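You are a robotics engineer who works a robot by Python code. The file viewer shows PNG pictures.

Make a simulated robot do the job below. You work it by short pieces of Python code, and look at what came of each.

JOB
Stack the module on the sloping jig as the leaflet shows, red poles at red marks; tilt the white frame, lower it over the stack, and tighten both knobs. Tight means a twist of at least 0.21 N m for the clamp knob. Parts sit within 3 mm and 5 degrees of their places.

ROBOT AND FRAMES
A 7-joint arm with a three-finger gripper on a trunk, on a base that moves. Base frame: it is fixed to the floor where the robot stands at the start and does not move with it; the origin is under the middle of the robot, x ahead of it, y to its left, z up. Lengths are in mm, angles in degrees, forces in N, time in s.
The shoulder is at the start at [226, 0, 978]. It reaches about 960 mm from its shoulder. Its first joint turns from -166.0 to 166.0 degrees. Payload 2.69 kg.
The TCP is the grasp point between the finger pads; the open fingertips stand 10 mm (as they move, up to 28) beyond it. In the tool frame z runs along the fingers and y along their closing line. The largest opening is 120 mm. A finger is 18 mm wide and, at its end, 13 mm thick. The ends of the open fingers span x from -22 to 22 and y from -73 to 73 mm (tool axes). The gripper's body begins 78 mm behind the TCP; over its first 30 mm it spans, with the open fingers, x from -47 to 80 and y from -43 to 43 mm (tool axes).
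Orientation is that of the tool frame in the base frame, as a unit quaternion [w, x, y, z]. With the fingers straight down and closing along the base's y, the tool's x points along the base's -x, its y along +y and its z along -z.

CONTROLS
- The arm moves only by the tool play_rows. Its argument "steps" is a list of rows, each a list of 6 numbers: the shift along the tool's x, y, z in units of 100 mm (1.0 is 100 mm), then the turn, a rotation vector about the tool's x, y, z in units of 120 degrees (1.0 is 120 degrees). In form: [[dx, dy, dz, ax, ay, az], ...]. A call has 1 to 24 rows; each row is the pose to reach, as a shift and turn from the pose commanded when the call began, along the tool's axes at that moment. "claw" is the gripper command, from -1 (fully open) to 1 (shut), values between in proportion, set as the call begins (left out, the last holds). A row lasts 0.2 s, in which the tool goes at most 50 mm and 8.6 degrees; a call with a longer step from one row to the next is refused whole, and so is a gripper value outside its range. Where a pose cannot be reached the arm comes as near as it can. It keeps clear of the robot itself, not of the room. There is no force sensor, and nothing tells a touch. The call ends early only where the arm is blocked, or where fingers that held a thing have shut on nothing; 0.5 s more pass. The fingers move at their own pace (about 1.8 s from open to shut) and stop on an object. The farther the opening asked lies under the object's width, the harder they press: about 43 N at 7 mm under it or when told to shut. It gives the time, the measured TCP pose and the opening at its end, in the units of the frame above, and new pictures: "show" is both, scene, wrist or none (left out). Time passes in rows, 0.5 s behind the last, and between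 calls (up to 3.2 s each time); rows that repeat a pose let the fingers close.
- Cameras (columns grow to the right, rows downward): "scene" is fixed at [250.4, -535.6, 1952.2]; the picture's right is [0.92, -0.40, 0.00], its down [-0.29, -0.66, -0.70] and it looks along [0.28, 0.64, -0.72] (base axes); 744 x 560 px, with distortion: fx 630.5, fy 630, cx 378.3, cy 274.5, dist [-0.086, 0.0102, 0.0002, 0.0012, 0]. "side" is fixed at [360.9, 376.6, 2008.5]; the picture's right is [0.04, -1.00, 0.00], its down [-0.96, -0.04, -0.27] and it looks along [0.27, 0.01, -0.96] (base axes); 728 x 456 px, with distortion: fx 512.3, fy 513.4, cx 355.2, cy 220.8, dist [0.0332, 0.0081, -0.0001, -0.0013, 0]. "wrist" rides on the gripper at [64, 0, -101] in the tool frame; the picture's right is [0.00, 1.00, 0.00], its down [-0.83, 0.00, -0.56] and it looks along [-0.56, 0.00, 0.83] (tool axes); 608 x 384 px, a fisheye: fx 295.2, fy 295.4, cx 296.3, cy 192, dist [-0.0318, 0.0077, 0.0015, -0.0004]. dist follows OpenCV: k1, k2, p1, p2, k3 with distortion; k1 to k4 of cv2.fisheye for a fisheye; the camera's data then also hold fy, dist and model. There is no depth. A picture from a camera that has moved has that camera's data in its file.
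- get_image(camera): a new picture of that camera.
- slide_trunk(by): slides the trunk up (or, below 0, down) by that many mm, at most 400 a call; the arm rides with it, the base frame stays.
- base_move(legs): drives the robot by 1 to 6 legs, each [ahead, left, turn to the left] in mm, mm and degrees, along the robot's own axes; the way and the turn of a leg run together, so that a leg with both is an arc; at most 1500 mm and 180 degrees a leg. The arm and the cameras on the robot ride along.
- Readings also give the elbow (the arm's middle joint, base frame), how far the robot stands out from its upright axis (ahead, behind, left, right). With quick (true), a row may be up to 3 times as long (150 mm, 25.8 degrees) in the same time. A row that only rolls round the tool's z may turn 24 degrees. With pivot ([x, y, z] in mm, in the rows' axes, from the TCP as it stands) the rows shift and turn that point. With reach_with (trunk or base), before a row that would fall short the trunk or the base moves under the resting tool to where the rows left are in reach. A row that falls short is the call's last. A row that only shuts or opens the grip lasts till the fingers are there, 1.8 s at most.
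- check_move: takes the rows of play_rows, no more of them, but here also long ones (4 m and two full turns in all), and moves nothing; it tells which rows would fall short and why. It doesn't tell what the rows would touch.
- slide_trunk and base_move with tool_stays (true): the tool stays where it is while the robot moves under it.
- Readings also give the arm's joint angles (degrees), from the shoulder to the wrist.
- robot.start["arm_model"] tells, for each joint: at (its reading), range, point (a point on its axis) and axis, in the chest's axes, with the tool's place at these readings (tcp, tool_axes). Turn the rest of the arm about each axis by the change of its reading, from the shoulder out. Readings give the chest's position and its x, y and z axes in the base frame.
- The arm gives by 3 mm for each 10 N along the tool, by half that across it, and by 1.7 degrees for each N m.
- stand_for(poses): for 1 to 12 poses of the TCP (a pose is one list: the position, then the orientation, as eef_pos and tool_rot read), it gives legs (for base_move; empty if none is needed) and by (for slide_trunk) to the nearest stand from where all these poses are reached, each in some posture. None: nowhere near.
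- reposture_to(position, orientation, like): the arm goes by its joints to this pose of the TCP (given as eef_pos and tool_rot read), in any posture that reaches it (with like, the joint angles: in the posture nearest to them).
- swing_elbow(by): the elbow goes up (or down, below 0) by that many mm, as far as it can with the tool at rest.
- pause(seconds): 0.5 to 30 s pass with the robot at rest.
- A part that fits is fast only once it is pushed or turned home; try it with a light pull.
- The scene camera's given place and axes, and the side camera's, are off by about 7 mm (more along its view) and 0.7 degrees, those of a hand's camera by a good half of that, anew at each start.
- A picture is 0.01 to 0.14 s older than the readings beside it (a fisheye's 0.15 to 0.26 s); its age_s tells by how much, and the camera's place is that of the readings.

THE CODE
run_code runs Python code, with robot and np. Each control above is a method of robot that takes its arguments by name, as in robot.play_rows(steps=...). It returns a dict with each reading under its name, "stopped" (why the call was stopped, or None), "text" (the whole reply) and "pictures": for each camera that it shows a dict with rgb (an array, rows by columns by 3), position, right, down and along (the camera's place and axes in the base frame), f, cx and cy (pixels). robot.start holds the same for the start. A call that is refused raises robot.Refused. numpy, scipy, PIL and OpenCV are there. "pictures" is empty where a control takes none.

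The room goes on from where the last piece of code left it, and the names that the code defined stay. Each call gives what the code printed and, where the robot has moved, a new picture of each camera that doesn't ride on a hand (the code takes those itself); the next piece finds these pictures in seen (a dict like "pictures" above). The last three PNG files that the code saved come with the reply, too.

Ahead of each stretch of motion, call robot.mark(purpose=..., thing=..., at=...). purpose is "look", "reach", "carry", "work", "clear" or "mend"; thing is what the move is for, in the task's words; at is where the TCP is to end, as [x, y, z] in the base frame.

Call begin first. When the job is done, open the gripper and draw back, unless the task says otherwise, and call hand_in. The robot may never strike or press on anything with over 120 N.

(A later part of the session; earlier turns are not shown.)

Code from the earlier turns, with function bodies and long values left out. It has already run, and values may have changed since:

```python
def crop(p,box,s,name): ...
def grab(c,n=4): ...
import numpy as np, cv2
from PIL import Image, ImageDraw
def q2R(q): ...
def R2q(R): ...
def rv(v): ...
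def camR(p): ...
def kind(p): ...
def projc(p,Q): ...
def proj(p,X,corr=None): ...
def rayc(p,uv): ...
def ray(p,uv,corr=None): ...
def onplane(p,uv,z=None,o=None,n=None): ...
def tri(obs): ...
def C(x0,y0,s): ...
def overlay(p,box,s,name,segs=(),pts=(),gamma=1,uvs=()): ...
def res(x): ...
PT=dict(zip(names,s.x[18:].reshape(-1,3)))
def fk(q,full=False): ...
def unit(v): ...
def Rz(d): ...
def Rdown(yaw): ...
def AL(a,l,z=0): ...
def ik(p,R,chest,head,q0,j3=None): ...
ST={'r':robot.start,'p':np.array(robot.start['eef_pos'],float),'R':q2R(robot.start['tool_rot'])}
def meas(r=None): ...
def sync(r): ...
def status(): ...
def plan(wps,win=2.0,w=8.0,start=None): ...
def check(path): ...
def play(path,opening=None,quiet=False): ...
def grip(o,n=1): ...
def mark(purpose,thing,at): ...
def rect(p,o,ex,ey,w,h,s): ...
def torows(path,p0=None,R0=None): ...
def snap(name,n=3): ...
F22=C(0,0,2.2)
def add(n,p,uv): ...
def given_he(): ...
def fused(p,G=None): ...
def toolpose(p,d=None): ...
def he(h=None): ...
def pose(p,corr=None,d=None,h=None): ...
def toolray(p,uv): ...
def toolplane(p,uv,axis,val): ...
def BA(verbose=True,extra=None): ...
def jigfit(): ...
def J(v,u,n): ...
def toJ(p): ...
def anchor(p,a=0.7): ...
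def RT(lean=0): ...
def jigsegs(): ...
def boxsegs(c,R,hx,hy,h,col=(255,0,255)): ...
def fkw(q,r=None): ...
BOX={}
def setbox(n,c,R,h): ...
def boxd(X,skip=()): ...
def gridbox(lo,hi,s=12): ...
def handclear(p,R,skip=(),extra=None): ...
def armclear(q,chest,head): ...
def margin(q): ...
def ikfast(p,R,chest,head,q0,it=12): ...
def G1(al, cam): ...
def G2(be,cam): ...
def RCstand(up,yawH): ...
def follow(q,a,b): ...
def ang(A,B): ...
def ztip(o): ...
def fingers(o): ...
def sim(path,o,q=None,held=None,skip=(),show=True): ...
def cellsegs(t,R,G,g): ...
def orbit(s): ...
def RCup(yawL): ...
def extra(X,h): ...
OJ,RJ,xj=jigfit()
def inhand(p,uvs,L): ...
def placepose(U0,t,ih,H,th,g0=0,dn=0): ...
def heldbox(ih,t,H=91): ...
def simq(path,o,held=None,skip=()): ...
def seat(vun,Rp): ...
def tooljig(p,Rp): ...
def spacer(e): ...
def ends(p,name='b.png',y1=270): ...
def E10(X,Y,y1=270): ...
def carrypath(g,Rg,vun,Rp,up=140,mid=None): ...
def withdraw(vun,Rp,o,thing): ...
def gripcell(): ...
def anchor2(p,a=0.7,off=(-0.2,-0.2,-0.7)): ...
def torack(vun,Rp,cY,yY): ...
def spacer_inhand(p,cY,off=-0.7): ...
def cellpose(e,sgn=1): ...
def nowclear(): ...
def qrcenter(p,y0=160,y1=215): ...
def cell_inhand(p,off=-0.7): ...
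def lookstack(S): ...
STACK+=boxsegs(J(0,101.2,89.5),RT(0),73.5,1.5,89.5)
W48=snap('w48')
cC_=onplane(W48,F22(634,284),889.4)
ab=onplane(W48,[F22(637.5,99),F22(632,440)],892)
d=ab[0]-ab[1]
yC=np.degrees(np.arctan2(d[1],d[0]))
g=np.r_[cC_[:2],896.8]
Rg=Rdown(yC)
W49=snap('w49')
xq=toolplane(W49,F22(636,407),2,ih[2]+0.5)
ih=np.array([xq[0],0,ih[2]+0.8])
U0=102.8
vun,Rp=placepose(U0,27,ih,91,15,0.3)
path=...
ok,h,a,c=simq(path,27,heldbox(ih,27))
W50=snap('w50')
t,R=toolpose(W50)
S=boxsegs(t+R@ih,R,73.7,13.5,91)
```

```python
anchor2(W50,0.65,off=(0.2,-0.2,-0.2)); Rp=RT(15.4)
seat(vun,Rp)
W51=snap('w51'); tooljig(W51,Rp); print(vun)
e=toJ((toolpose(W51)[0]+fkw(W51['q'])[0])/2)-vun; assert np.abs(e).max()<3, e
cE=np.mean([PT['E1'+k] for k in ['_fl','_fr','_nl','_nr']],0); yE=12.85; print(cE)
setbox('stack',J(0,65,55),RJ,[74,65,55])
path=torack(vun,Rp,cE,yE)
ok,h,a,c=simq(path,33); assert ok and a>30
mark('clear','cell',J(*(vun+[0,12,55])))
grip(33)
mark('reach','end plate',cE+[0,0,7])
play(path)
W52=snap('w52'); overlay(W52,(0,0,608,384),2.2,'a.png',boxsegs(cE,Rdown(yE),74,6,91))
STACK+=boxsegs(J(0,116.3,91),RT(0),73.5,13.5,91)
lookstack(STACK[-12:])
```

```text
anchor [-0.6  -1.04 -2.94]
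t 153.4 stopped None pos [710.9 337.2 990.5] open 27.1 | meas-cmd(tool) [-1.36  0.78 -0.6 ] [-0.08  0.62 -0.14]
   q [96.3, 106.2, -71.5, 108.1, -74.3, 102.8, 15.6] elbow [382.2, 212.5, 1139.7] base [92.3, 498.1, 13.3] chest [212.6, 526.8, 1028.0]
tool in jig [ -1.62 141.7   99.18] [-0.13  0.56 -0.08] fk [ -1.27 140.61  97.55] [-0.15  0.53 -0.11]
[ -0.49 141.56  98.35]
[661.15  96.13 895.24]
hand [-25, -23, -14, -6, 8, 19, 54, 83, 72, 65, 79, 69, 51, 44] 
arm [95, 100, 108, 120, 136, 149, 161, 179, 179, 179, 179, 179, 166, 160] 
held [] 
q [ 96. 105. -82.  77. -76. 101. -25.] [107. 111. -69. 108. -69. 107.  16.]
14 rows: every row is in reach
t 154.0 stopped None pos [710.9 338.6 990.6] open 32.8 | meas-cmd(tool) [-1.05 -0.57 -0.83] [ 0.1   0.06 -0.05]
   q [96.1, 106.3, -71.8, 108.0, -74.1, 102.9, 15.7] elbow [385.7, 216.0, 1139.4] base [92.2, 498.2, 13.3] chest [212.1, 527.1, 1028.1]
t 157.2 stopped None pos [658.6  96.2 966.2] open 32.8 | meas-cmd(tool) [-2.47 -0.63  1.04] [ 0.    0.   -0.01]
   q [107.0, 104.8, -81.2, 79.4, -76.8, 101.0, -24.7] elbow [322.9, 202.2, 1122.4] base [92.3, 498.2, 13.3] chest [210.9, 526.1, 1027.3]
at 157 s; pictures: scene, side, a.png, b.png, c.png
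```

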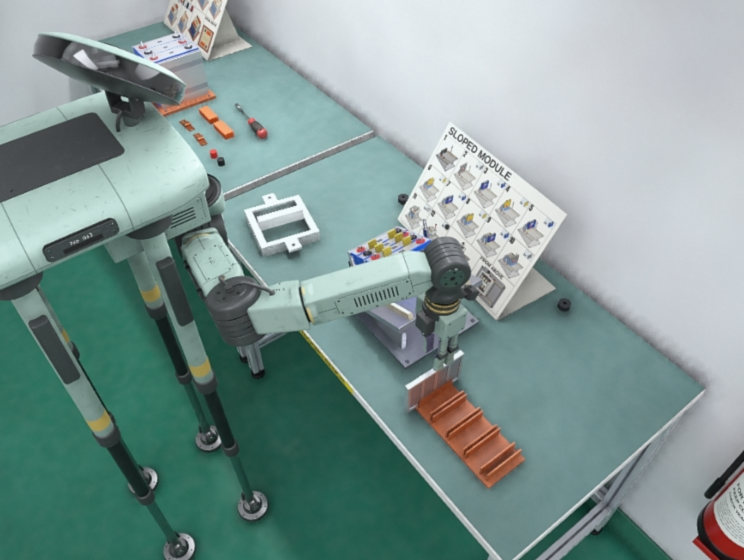

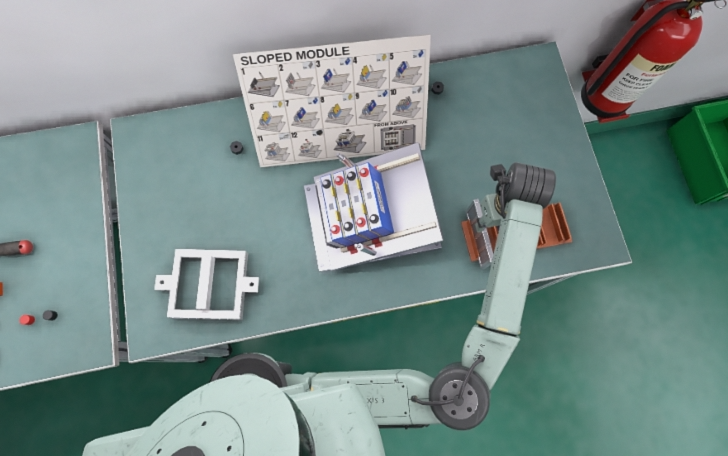

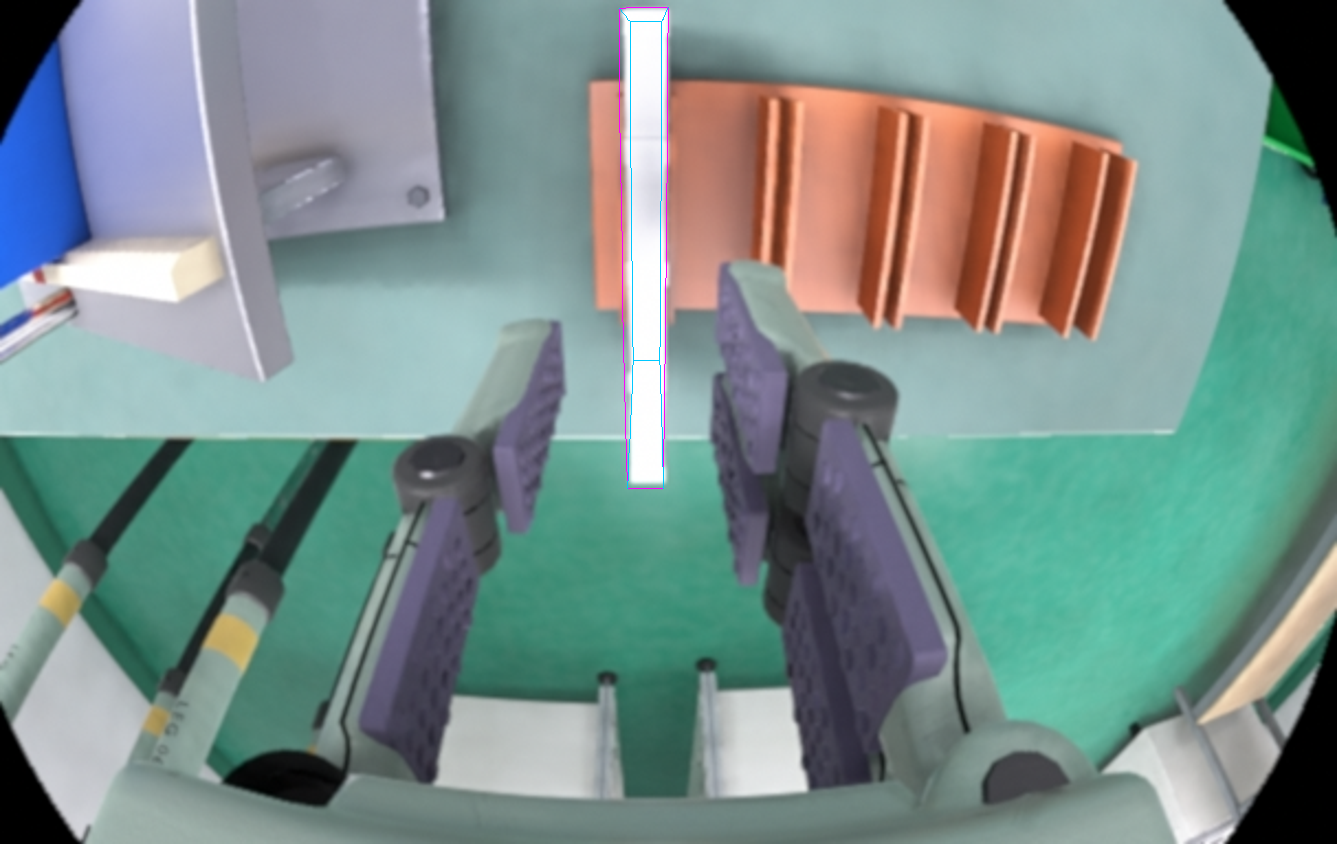

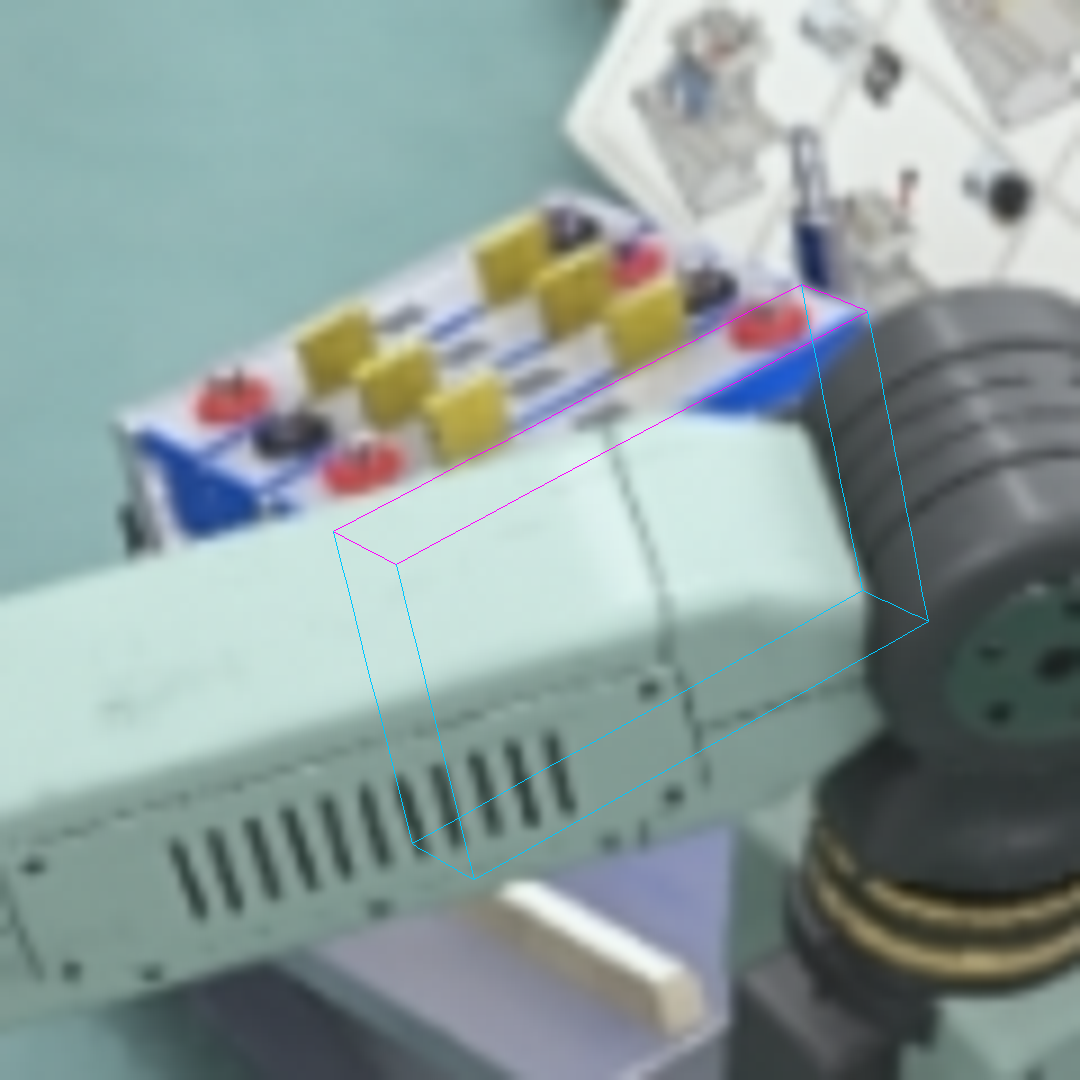

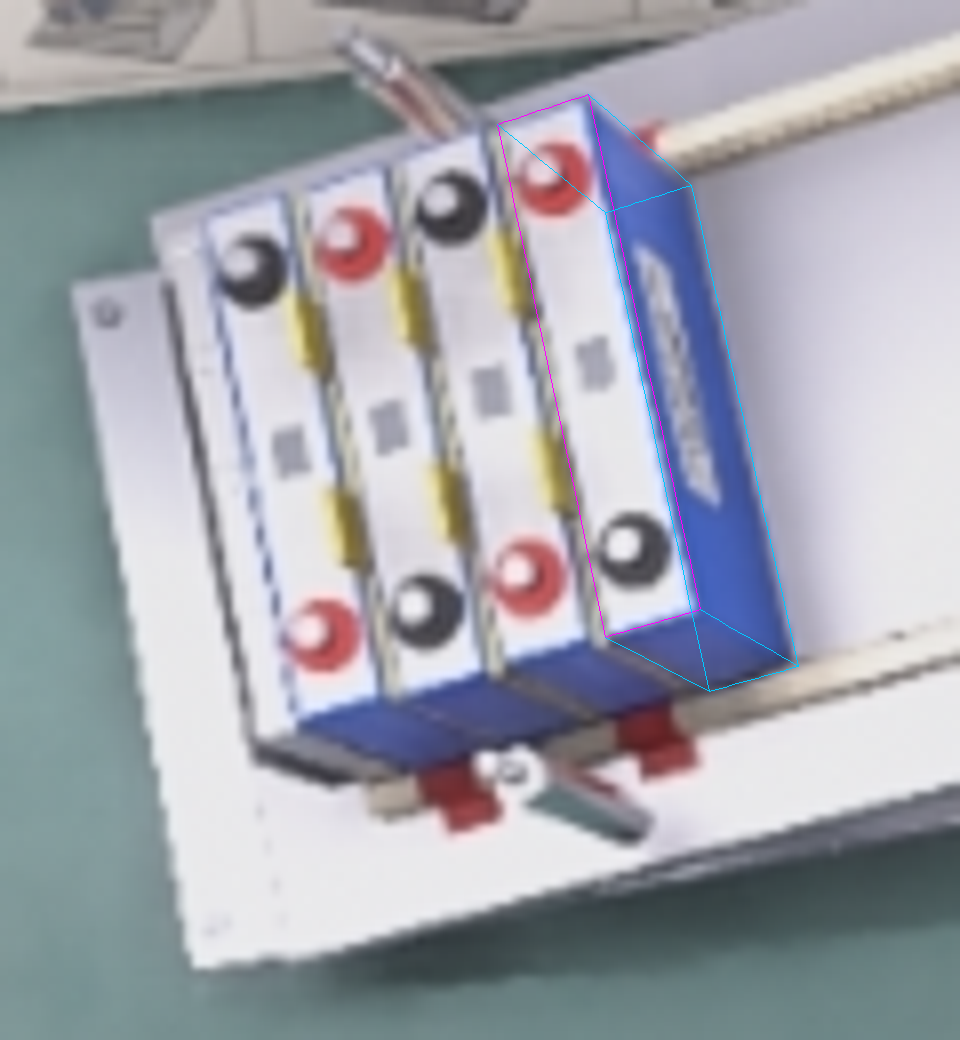

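```python
anchor2(W52,0.6,off=(0.2,-0.2,-0.2))
g=cE+[0,0,6.5];Rg=Rdown(yE)
play(plan([(g,Rg,25)]),28)
r=grip(4); assert 10<r['opening']<13.5
W53=snap('w53'); crop(W53,(0,0,608,384),2.2,'a.png'); ends(W53)
```

```text
anchor [-2.53 -0.48 -1.17]
t 158.4 stopped None pos [659.3  95.8 902.4] open 27.3 | meas-cmd(tool) [-1.88 -0.09 -0.66] [ 0.    0.   -0.01]
   q [108.1, 100.1, -85.0, 83.3, -80.5, 96.0, -23.3] elbow [314.7, 191.7, 1092.5] base [92.3, 498.2, 13.3] chest [210.9, 526.1, 1027.3]
t 159.4 stopped None pos [660.3  95.2 902.9] open 12.1 | meas-cmd(tool) [-1.04  0.72 -1.16] [ 0.    0.   -0.01]
   q [107.9, 100.1, -85.0, 83.3, -80.5, 96.0, -23.2] elbow [314.6, 195.4, 1096.3] base [92.3, 498.2, 13.3] chest [211.0, 526.1, 1027.3]
at 159 s; pictures: scene, side, a.png, b.png
```

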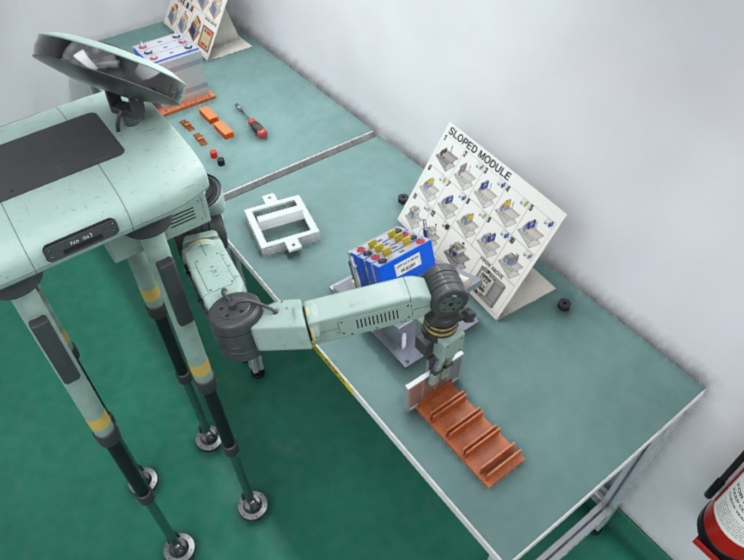

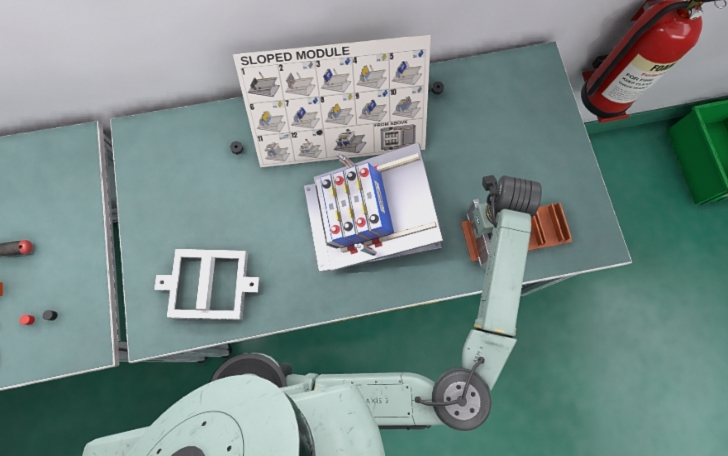

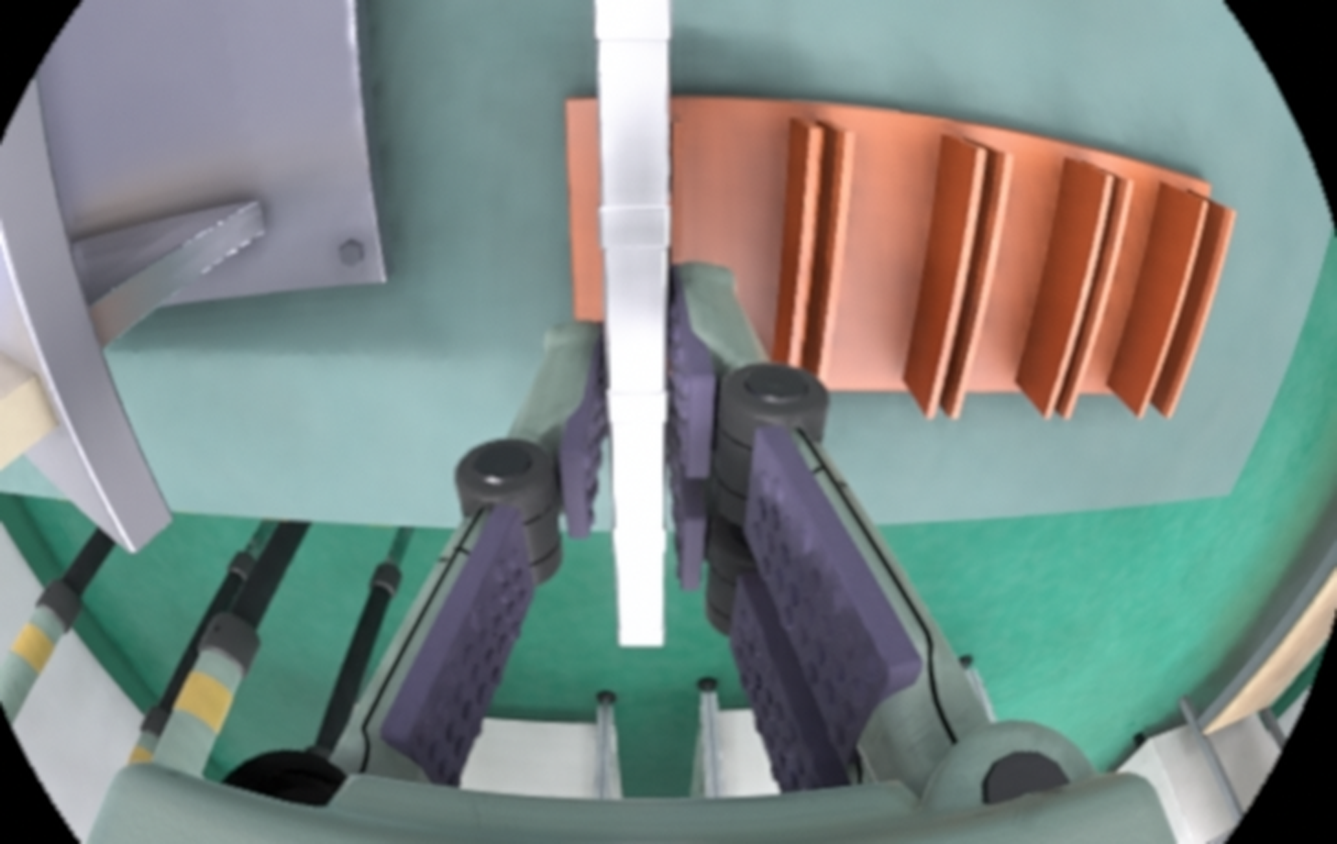

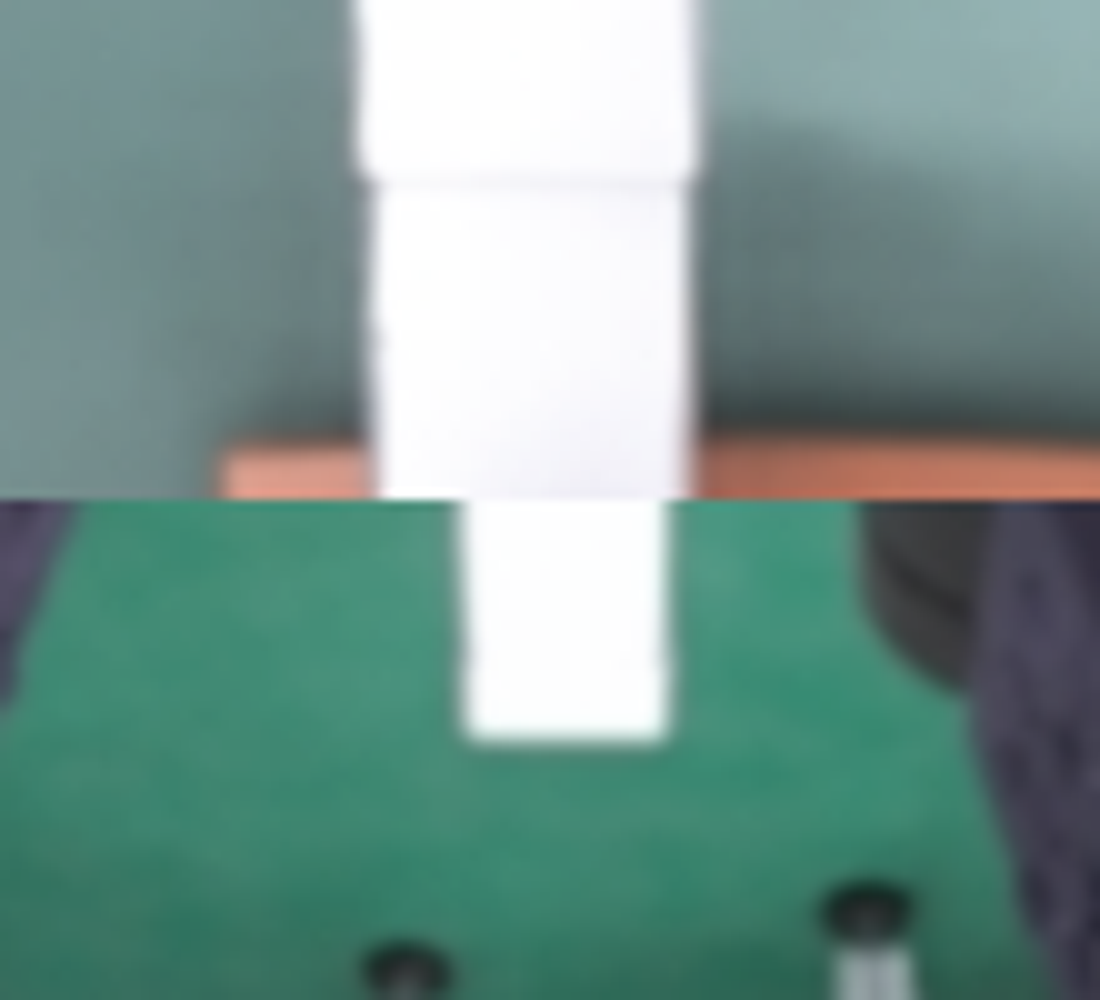

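```python
import inspect,time
status()
```

```text
t 159.4 stopped None pos [660.3  95.2 902.9] open 12.1 | meas-cmd(tool) [-1.04  0.72 -1.16] [ 0.    0.   -0.01]
   q [107.9, 100.1, -85.0, 83.3, -80.5, 96.0, -23.2] elbow [314.6, 195.4, 1096.3] base [92.3, 498.2, 13.3] chest [211.0, 526.1, 1027.3]
at 159 s; pictures: none, as the robot has not moved
```

```python
z=7
x=toolplane(W53,E10(566,745),2,z)
print(x)
ih=np.array([np.ravel(x)[0]+74,0,z]);print(ih)
BOX.pop('E1',None)
vun,Rp=placepose(129.9,12,ih,91,15.5,g0=0.3);print(vun,J(*vun))
path=carrypath(g,Rg,vun,Rp,160);print(len(path))
print(simq(path,12,heldbox(ih,12),skip=('rack',)))
print(g,ST['p'])
crop(W53,(0,0,608,384),2.2,'a.png')
Image.fromarray(grab('scene')['rgb']).resize((1488,1120),Image.LANCZOS).save('b.png')
Image.fromarray(grab('side')['rgb']).resize((1456,912),Image.LANCZOS).save('c.png')
```

```text
[-74.8   -0.14   7.  ]
[-0.8  0.   7. ]
[  0.8  162.17  96.04] [717.98 318.42 995.61]
13
hand [76, 80, 82, 94, 114, 118, 109, 111, 111, 74, 42, 26, 20] 
arm [115, 126, 150, 179, 179, 179, 179, 179, 179, 174, 150, 138, 135] 
held [9, 25, 56, 95, 94, 88, 67, 44, 28, 23, 19, 16, 14] 
q [ 95. 101. -85.  72. -80.  96. -27.] [108. 115. -72. 101. -69. 108.  10.]
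13 rows: every row is in reach
(True, 20, 115, [9, 25, 56, 95, 94, 88, 67, 44, 28, 23, 19, 16, 14])
[661.15  96.13 901.74] [661.15  96.13 901.74]
at 159 s; pictures: scene, side, a.png, b.png, c.png
```

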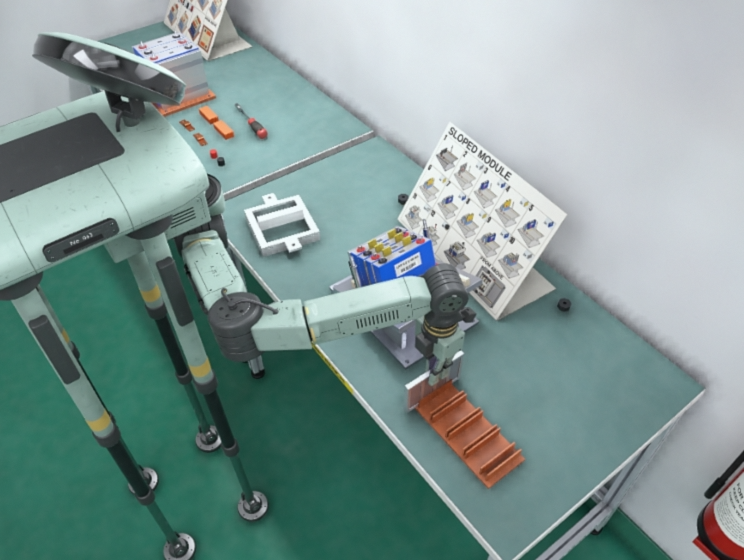

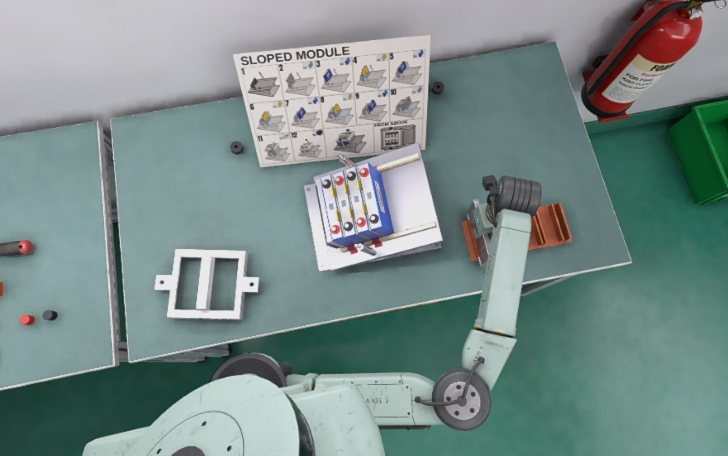

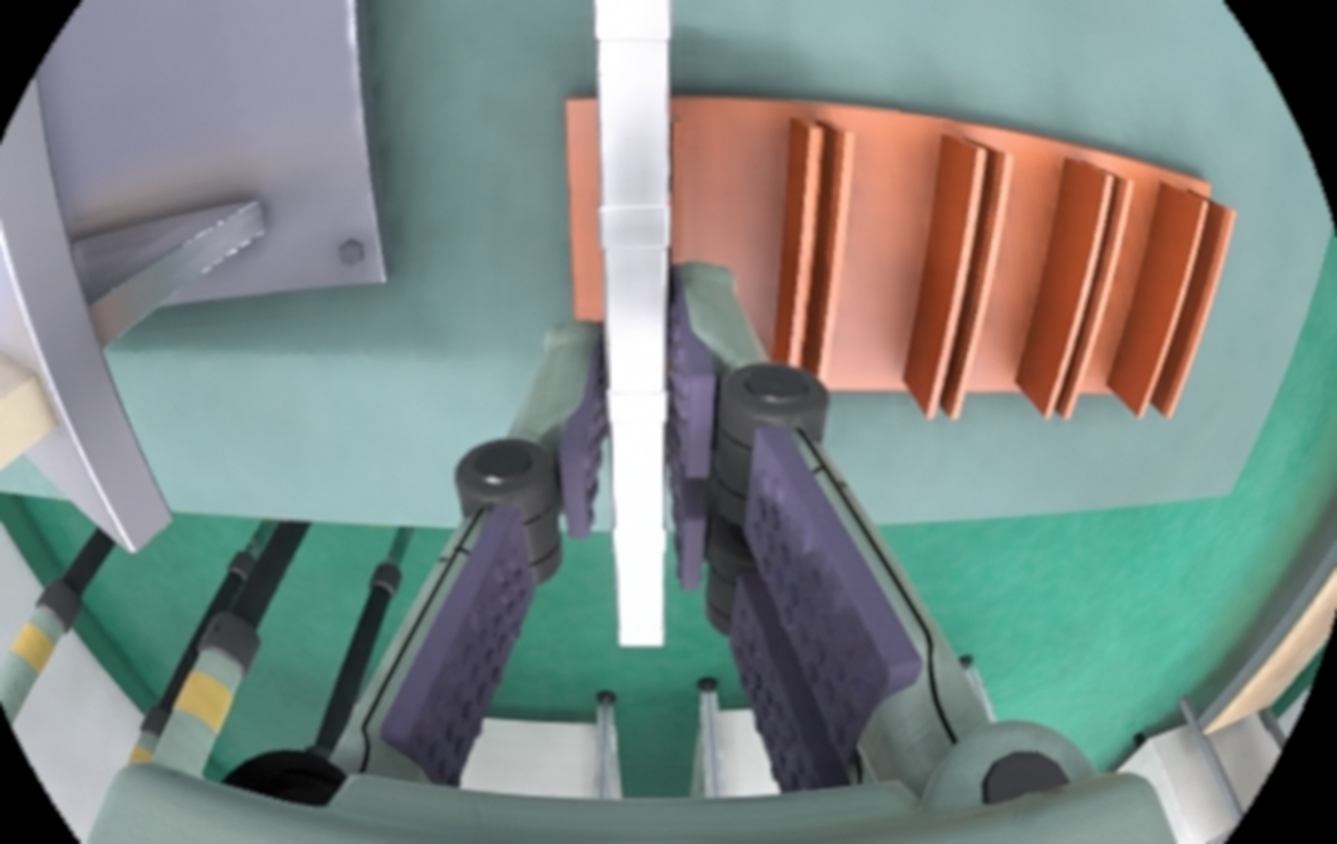

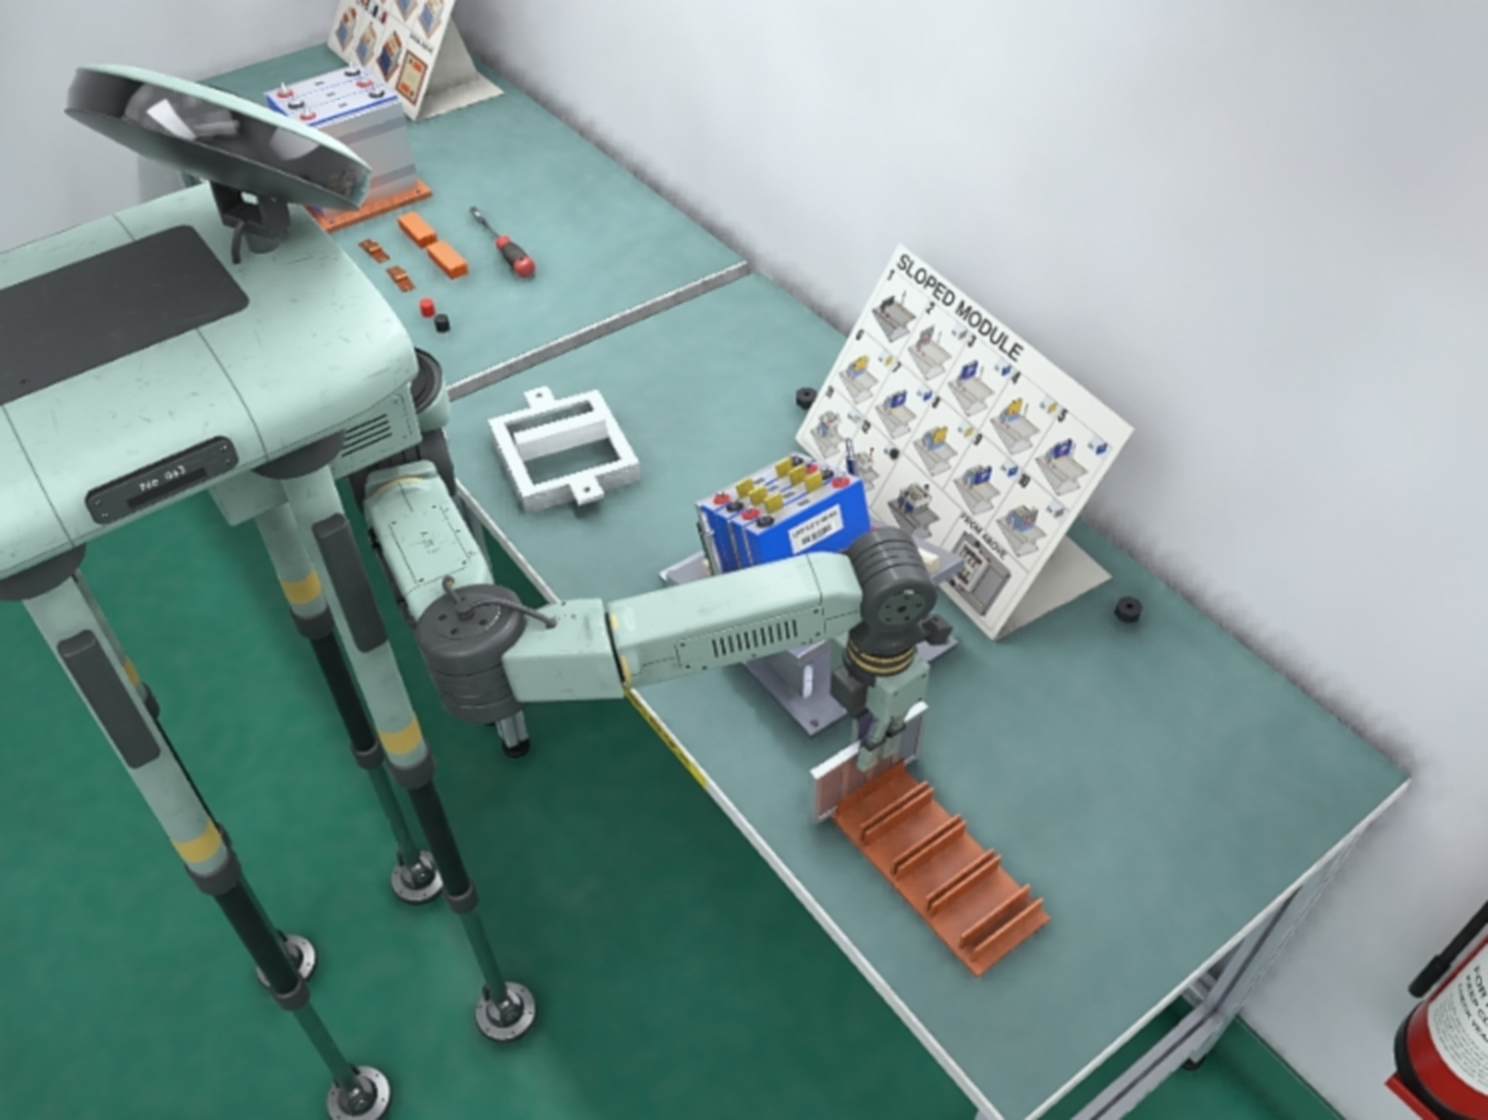

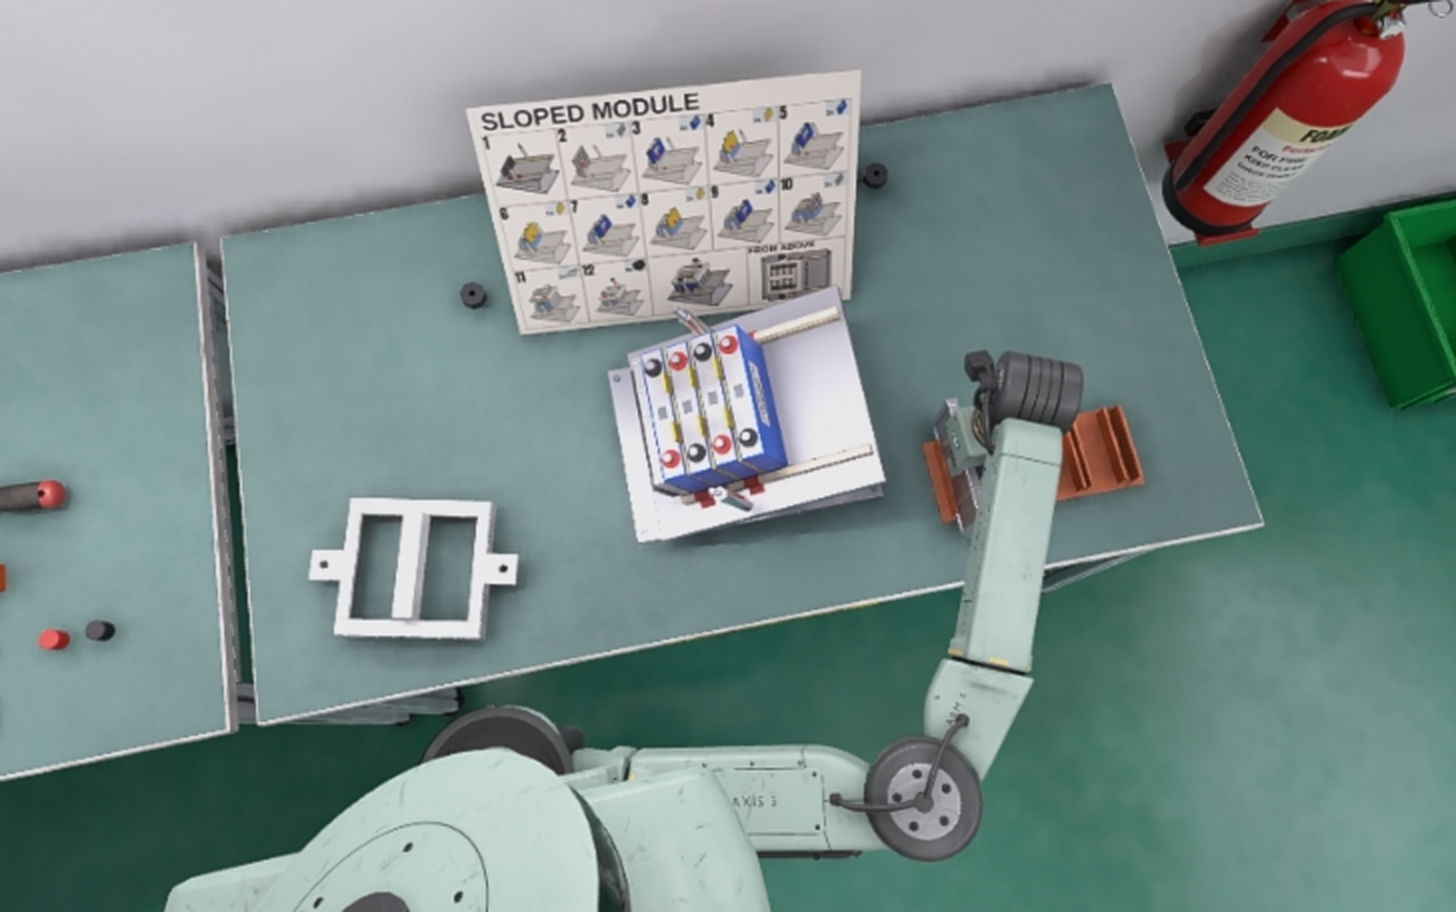

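```python
ih=np.array([-0.3,0,7.])
vun,Rp=placepose(129.9,12,ih,91,15.5,g0=0.3)
path=carrypath(g,Rg,vun,Rp,160)
mark('carry','end plate',J(*vun))
play(path);status()
W54=snap('W54')
print(tooljig(*toolpose(W54)), toJ(ST['p']))
print(toolplane(W54,E10(566,745),2,7))
overlay(W54,(0,0,608,384),2.2,'a.png',jigsegs())
lookstack([])
```

```text
t 162.6 stopped None pos [ 716.9  314.9 1032.2] open 12.1 | meas-cmd(tool) [-1.35  1.76 -1.53] [0.2  0.3  0.31]
   q [96.2, 110.3, -70.5, 100.7, -71.1, 104.7, 10.2] elbow [385.1, 222.7, 1166.9] base [92.3, 498.2, 13.3] chest [210.7, 526.5, 1027.7]
t 162.6 stopped None pos [ 716.9  314.9 1032.2] open 12.1 | meas-cmd(tool) [-1.35  1.76 -1.53] [0.2  0.3  0.31]
   q [96.2, 110.3, -70.5, 100.7, -71.1, 104.7, 10.2] elbow [385.1, 222.7, 1166.9] base [92.3, 498.2, 13.3] chest [210.7, 526.5, 1027.7]
Traceback (most recent call last):
  File "code74", line 7, in <module>
    print(tooljig(*toolpose(W54)), toJ(ST['p']))
          ~~~~~~~^^^^^^^^^^^^^^^^
  File "code45", line 5, in tooljig
    t,R=toolpose(p); f,Rf=fkw(p['q']); print('tool in jig',toJ(t),np.degrees(Rot.from_matrix(Rp.T@R).as_rotvec()),'fk',toJ(f+[-0.7,0.1,-1.2]),np.degrees(Rot.from_matrix(Rp.T@Rf).as_rotvec()))
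        ~~~~~~~~^^^
IndexError: only integers, slices (`:`), ellipsis (`...`), numpy.newaxis (`None`) and integer or boolean arrays are valid indices
at 163 s; pictures: scene, side
```

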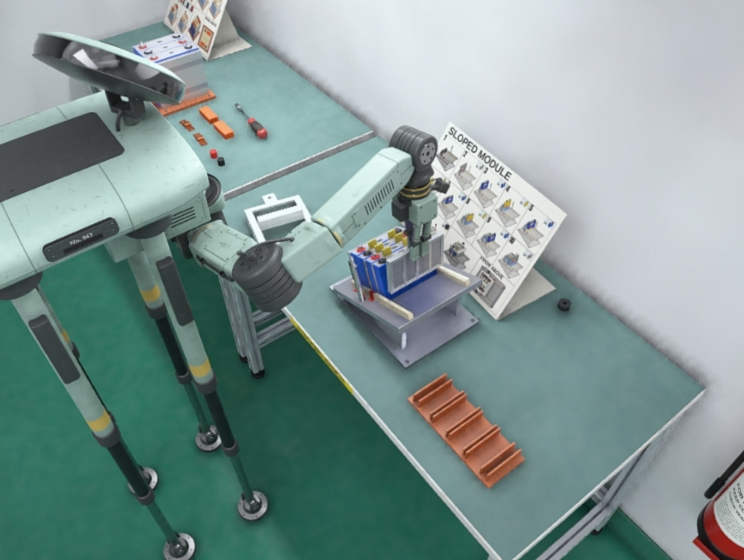

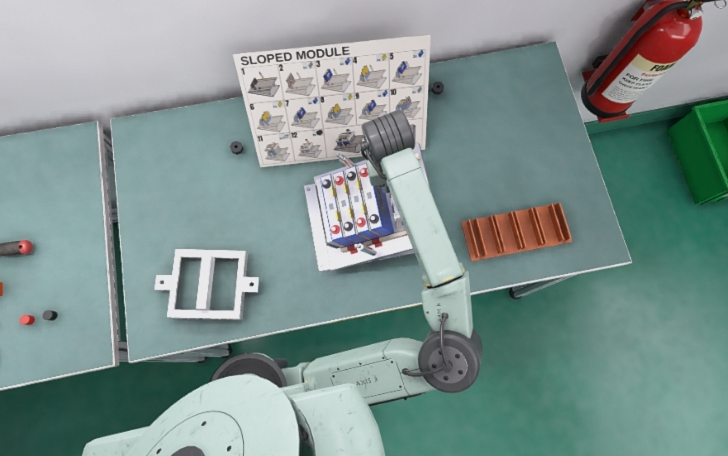

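```python
tooljig(W54,Rp); print(toJ(ST['p']))
overlay(W54,(0,0,608,384),2.2,'a.png',jigsegs()+boxsegs(J(0,129.9-13.25,91),RJ,74,13.25,91))
lookstack([])
```

```text
tool in jig [ -1.45 177.71 128.39] [0.19 0.25 0.31] fk [ -1.69 176.43 126.96] [0.3  0.34 0.21]
[  0.3  176.17 128.04]
at 163 s; pictures: a.png, b.png, c.png
```

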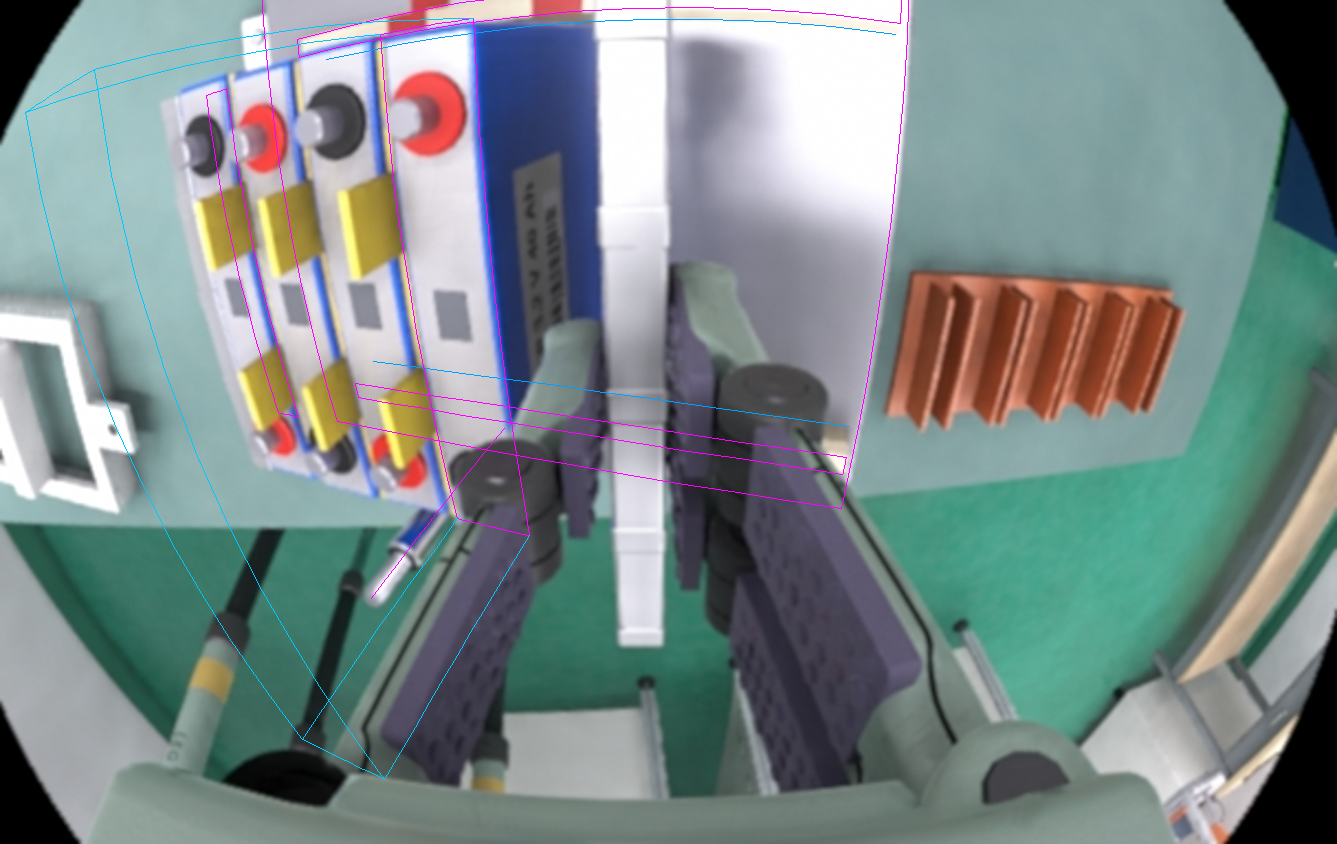

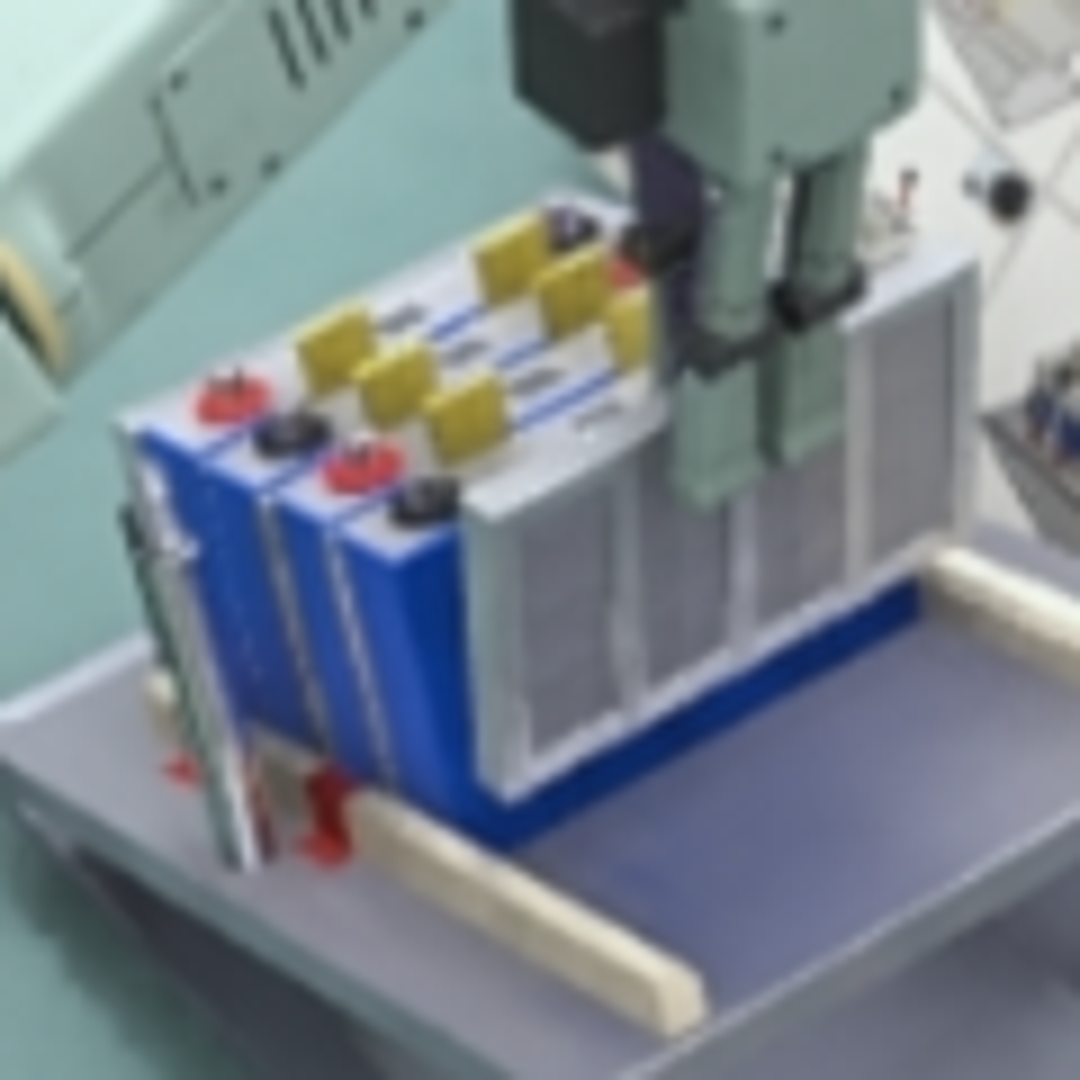

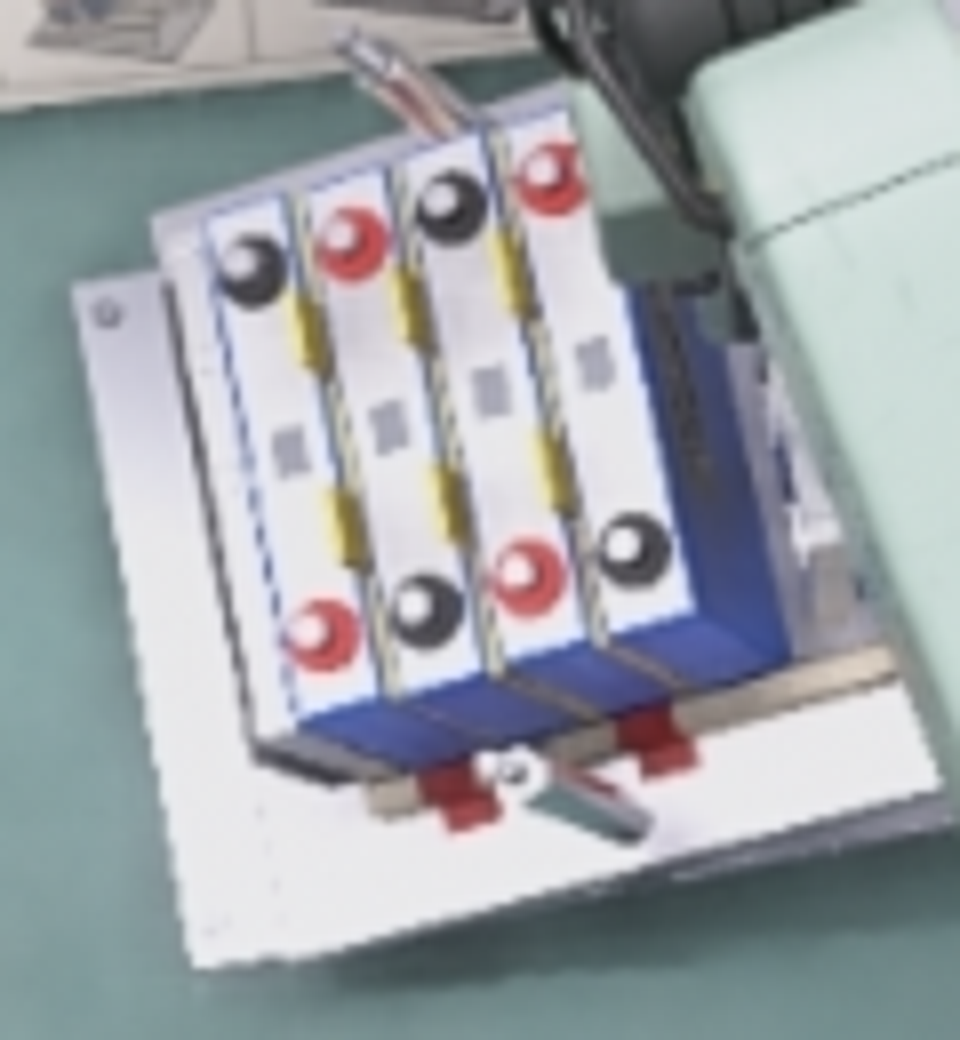

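```python
anchor2(W54,0.7,off=(0.2,-0.2,-0.2))
seat(vun,Rp)
W55=snap('W55');tooljig(W55,Rp);print(vun)
overlay(W55,(0,0,608,384),2.2,'a.png',[])
lookstack([])
```

```text
anchor [-1.15 -1.52  0.48]
t 164.1 stopped None pos [716.7 318.  995.7] open 12.1 | meas-cmd(tool) [-0.84  0.72 -0.55] [-0.12  0.14  0.31]
   q [96.8, 108.0, -73.2, 104.6, -73.7, 101.9, 12.0] elbow [381.9, 215.9, 1149.6] base [92.3, 498.2, 13.3] chest [210.7, 526.6, 1027.7]
tool in jig [ -0.44 162.12  95.34] [-0.13  0.14  0.26] fk [ -1.74 161.34  94.55] [-0.17  0.16  0.25]
[  0.3  162.17  96.04]
at 164 s; pictures: scene, side, a.png, b.png, c.png
```

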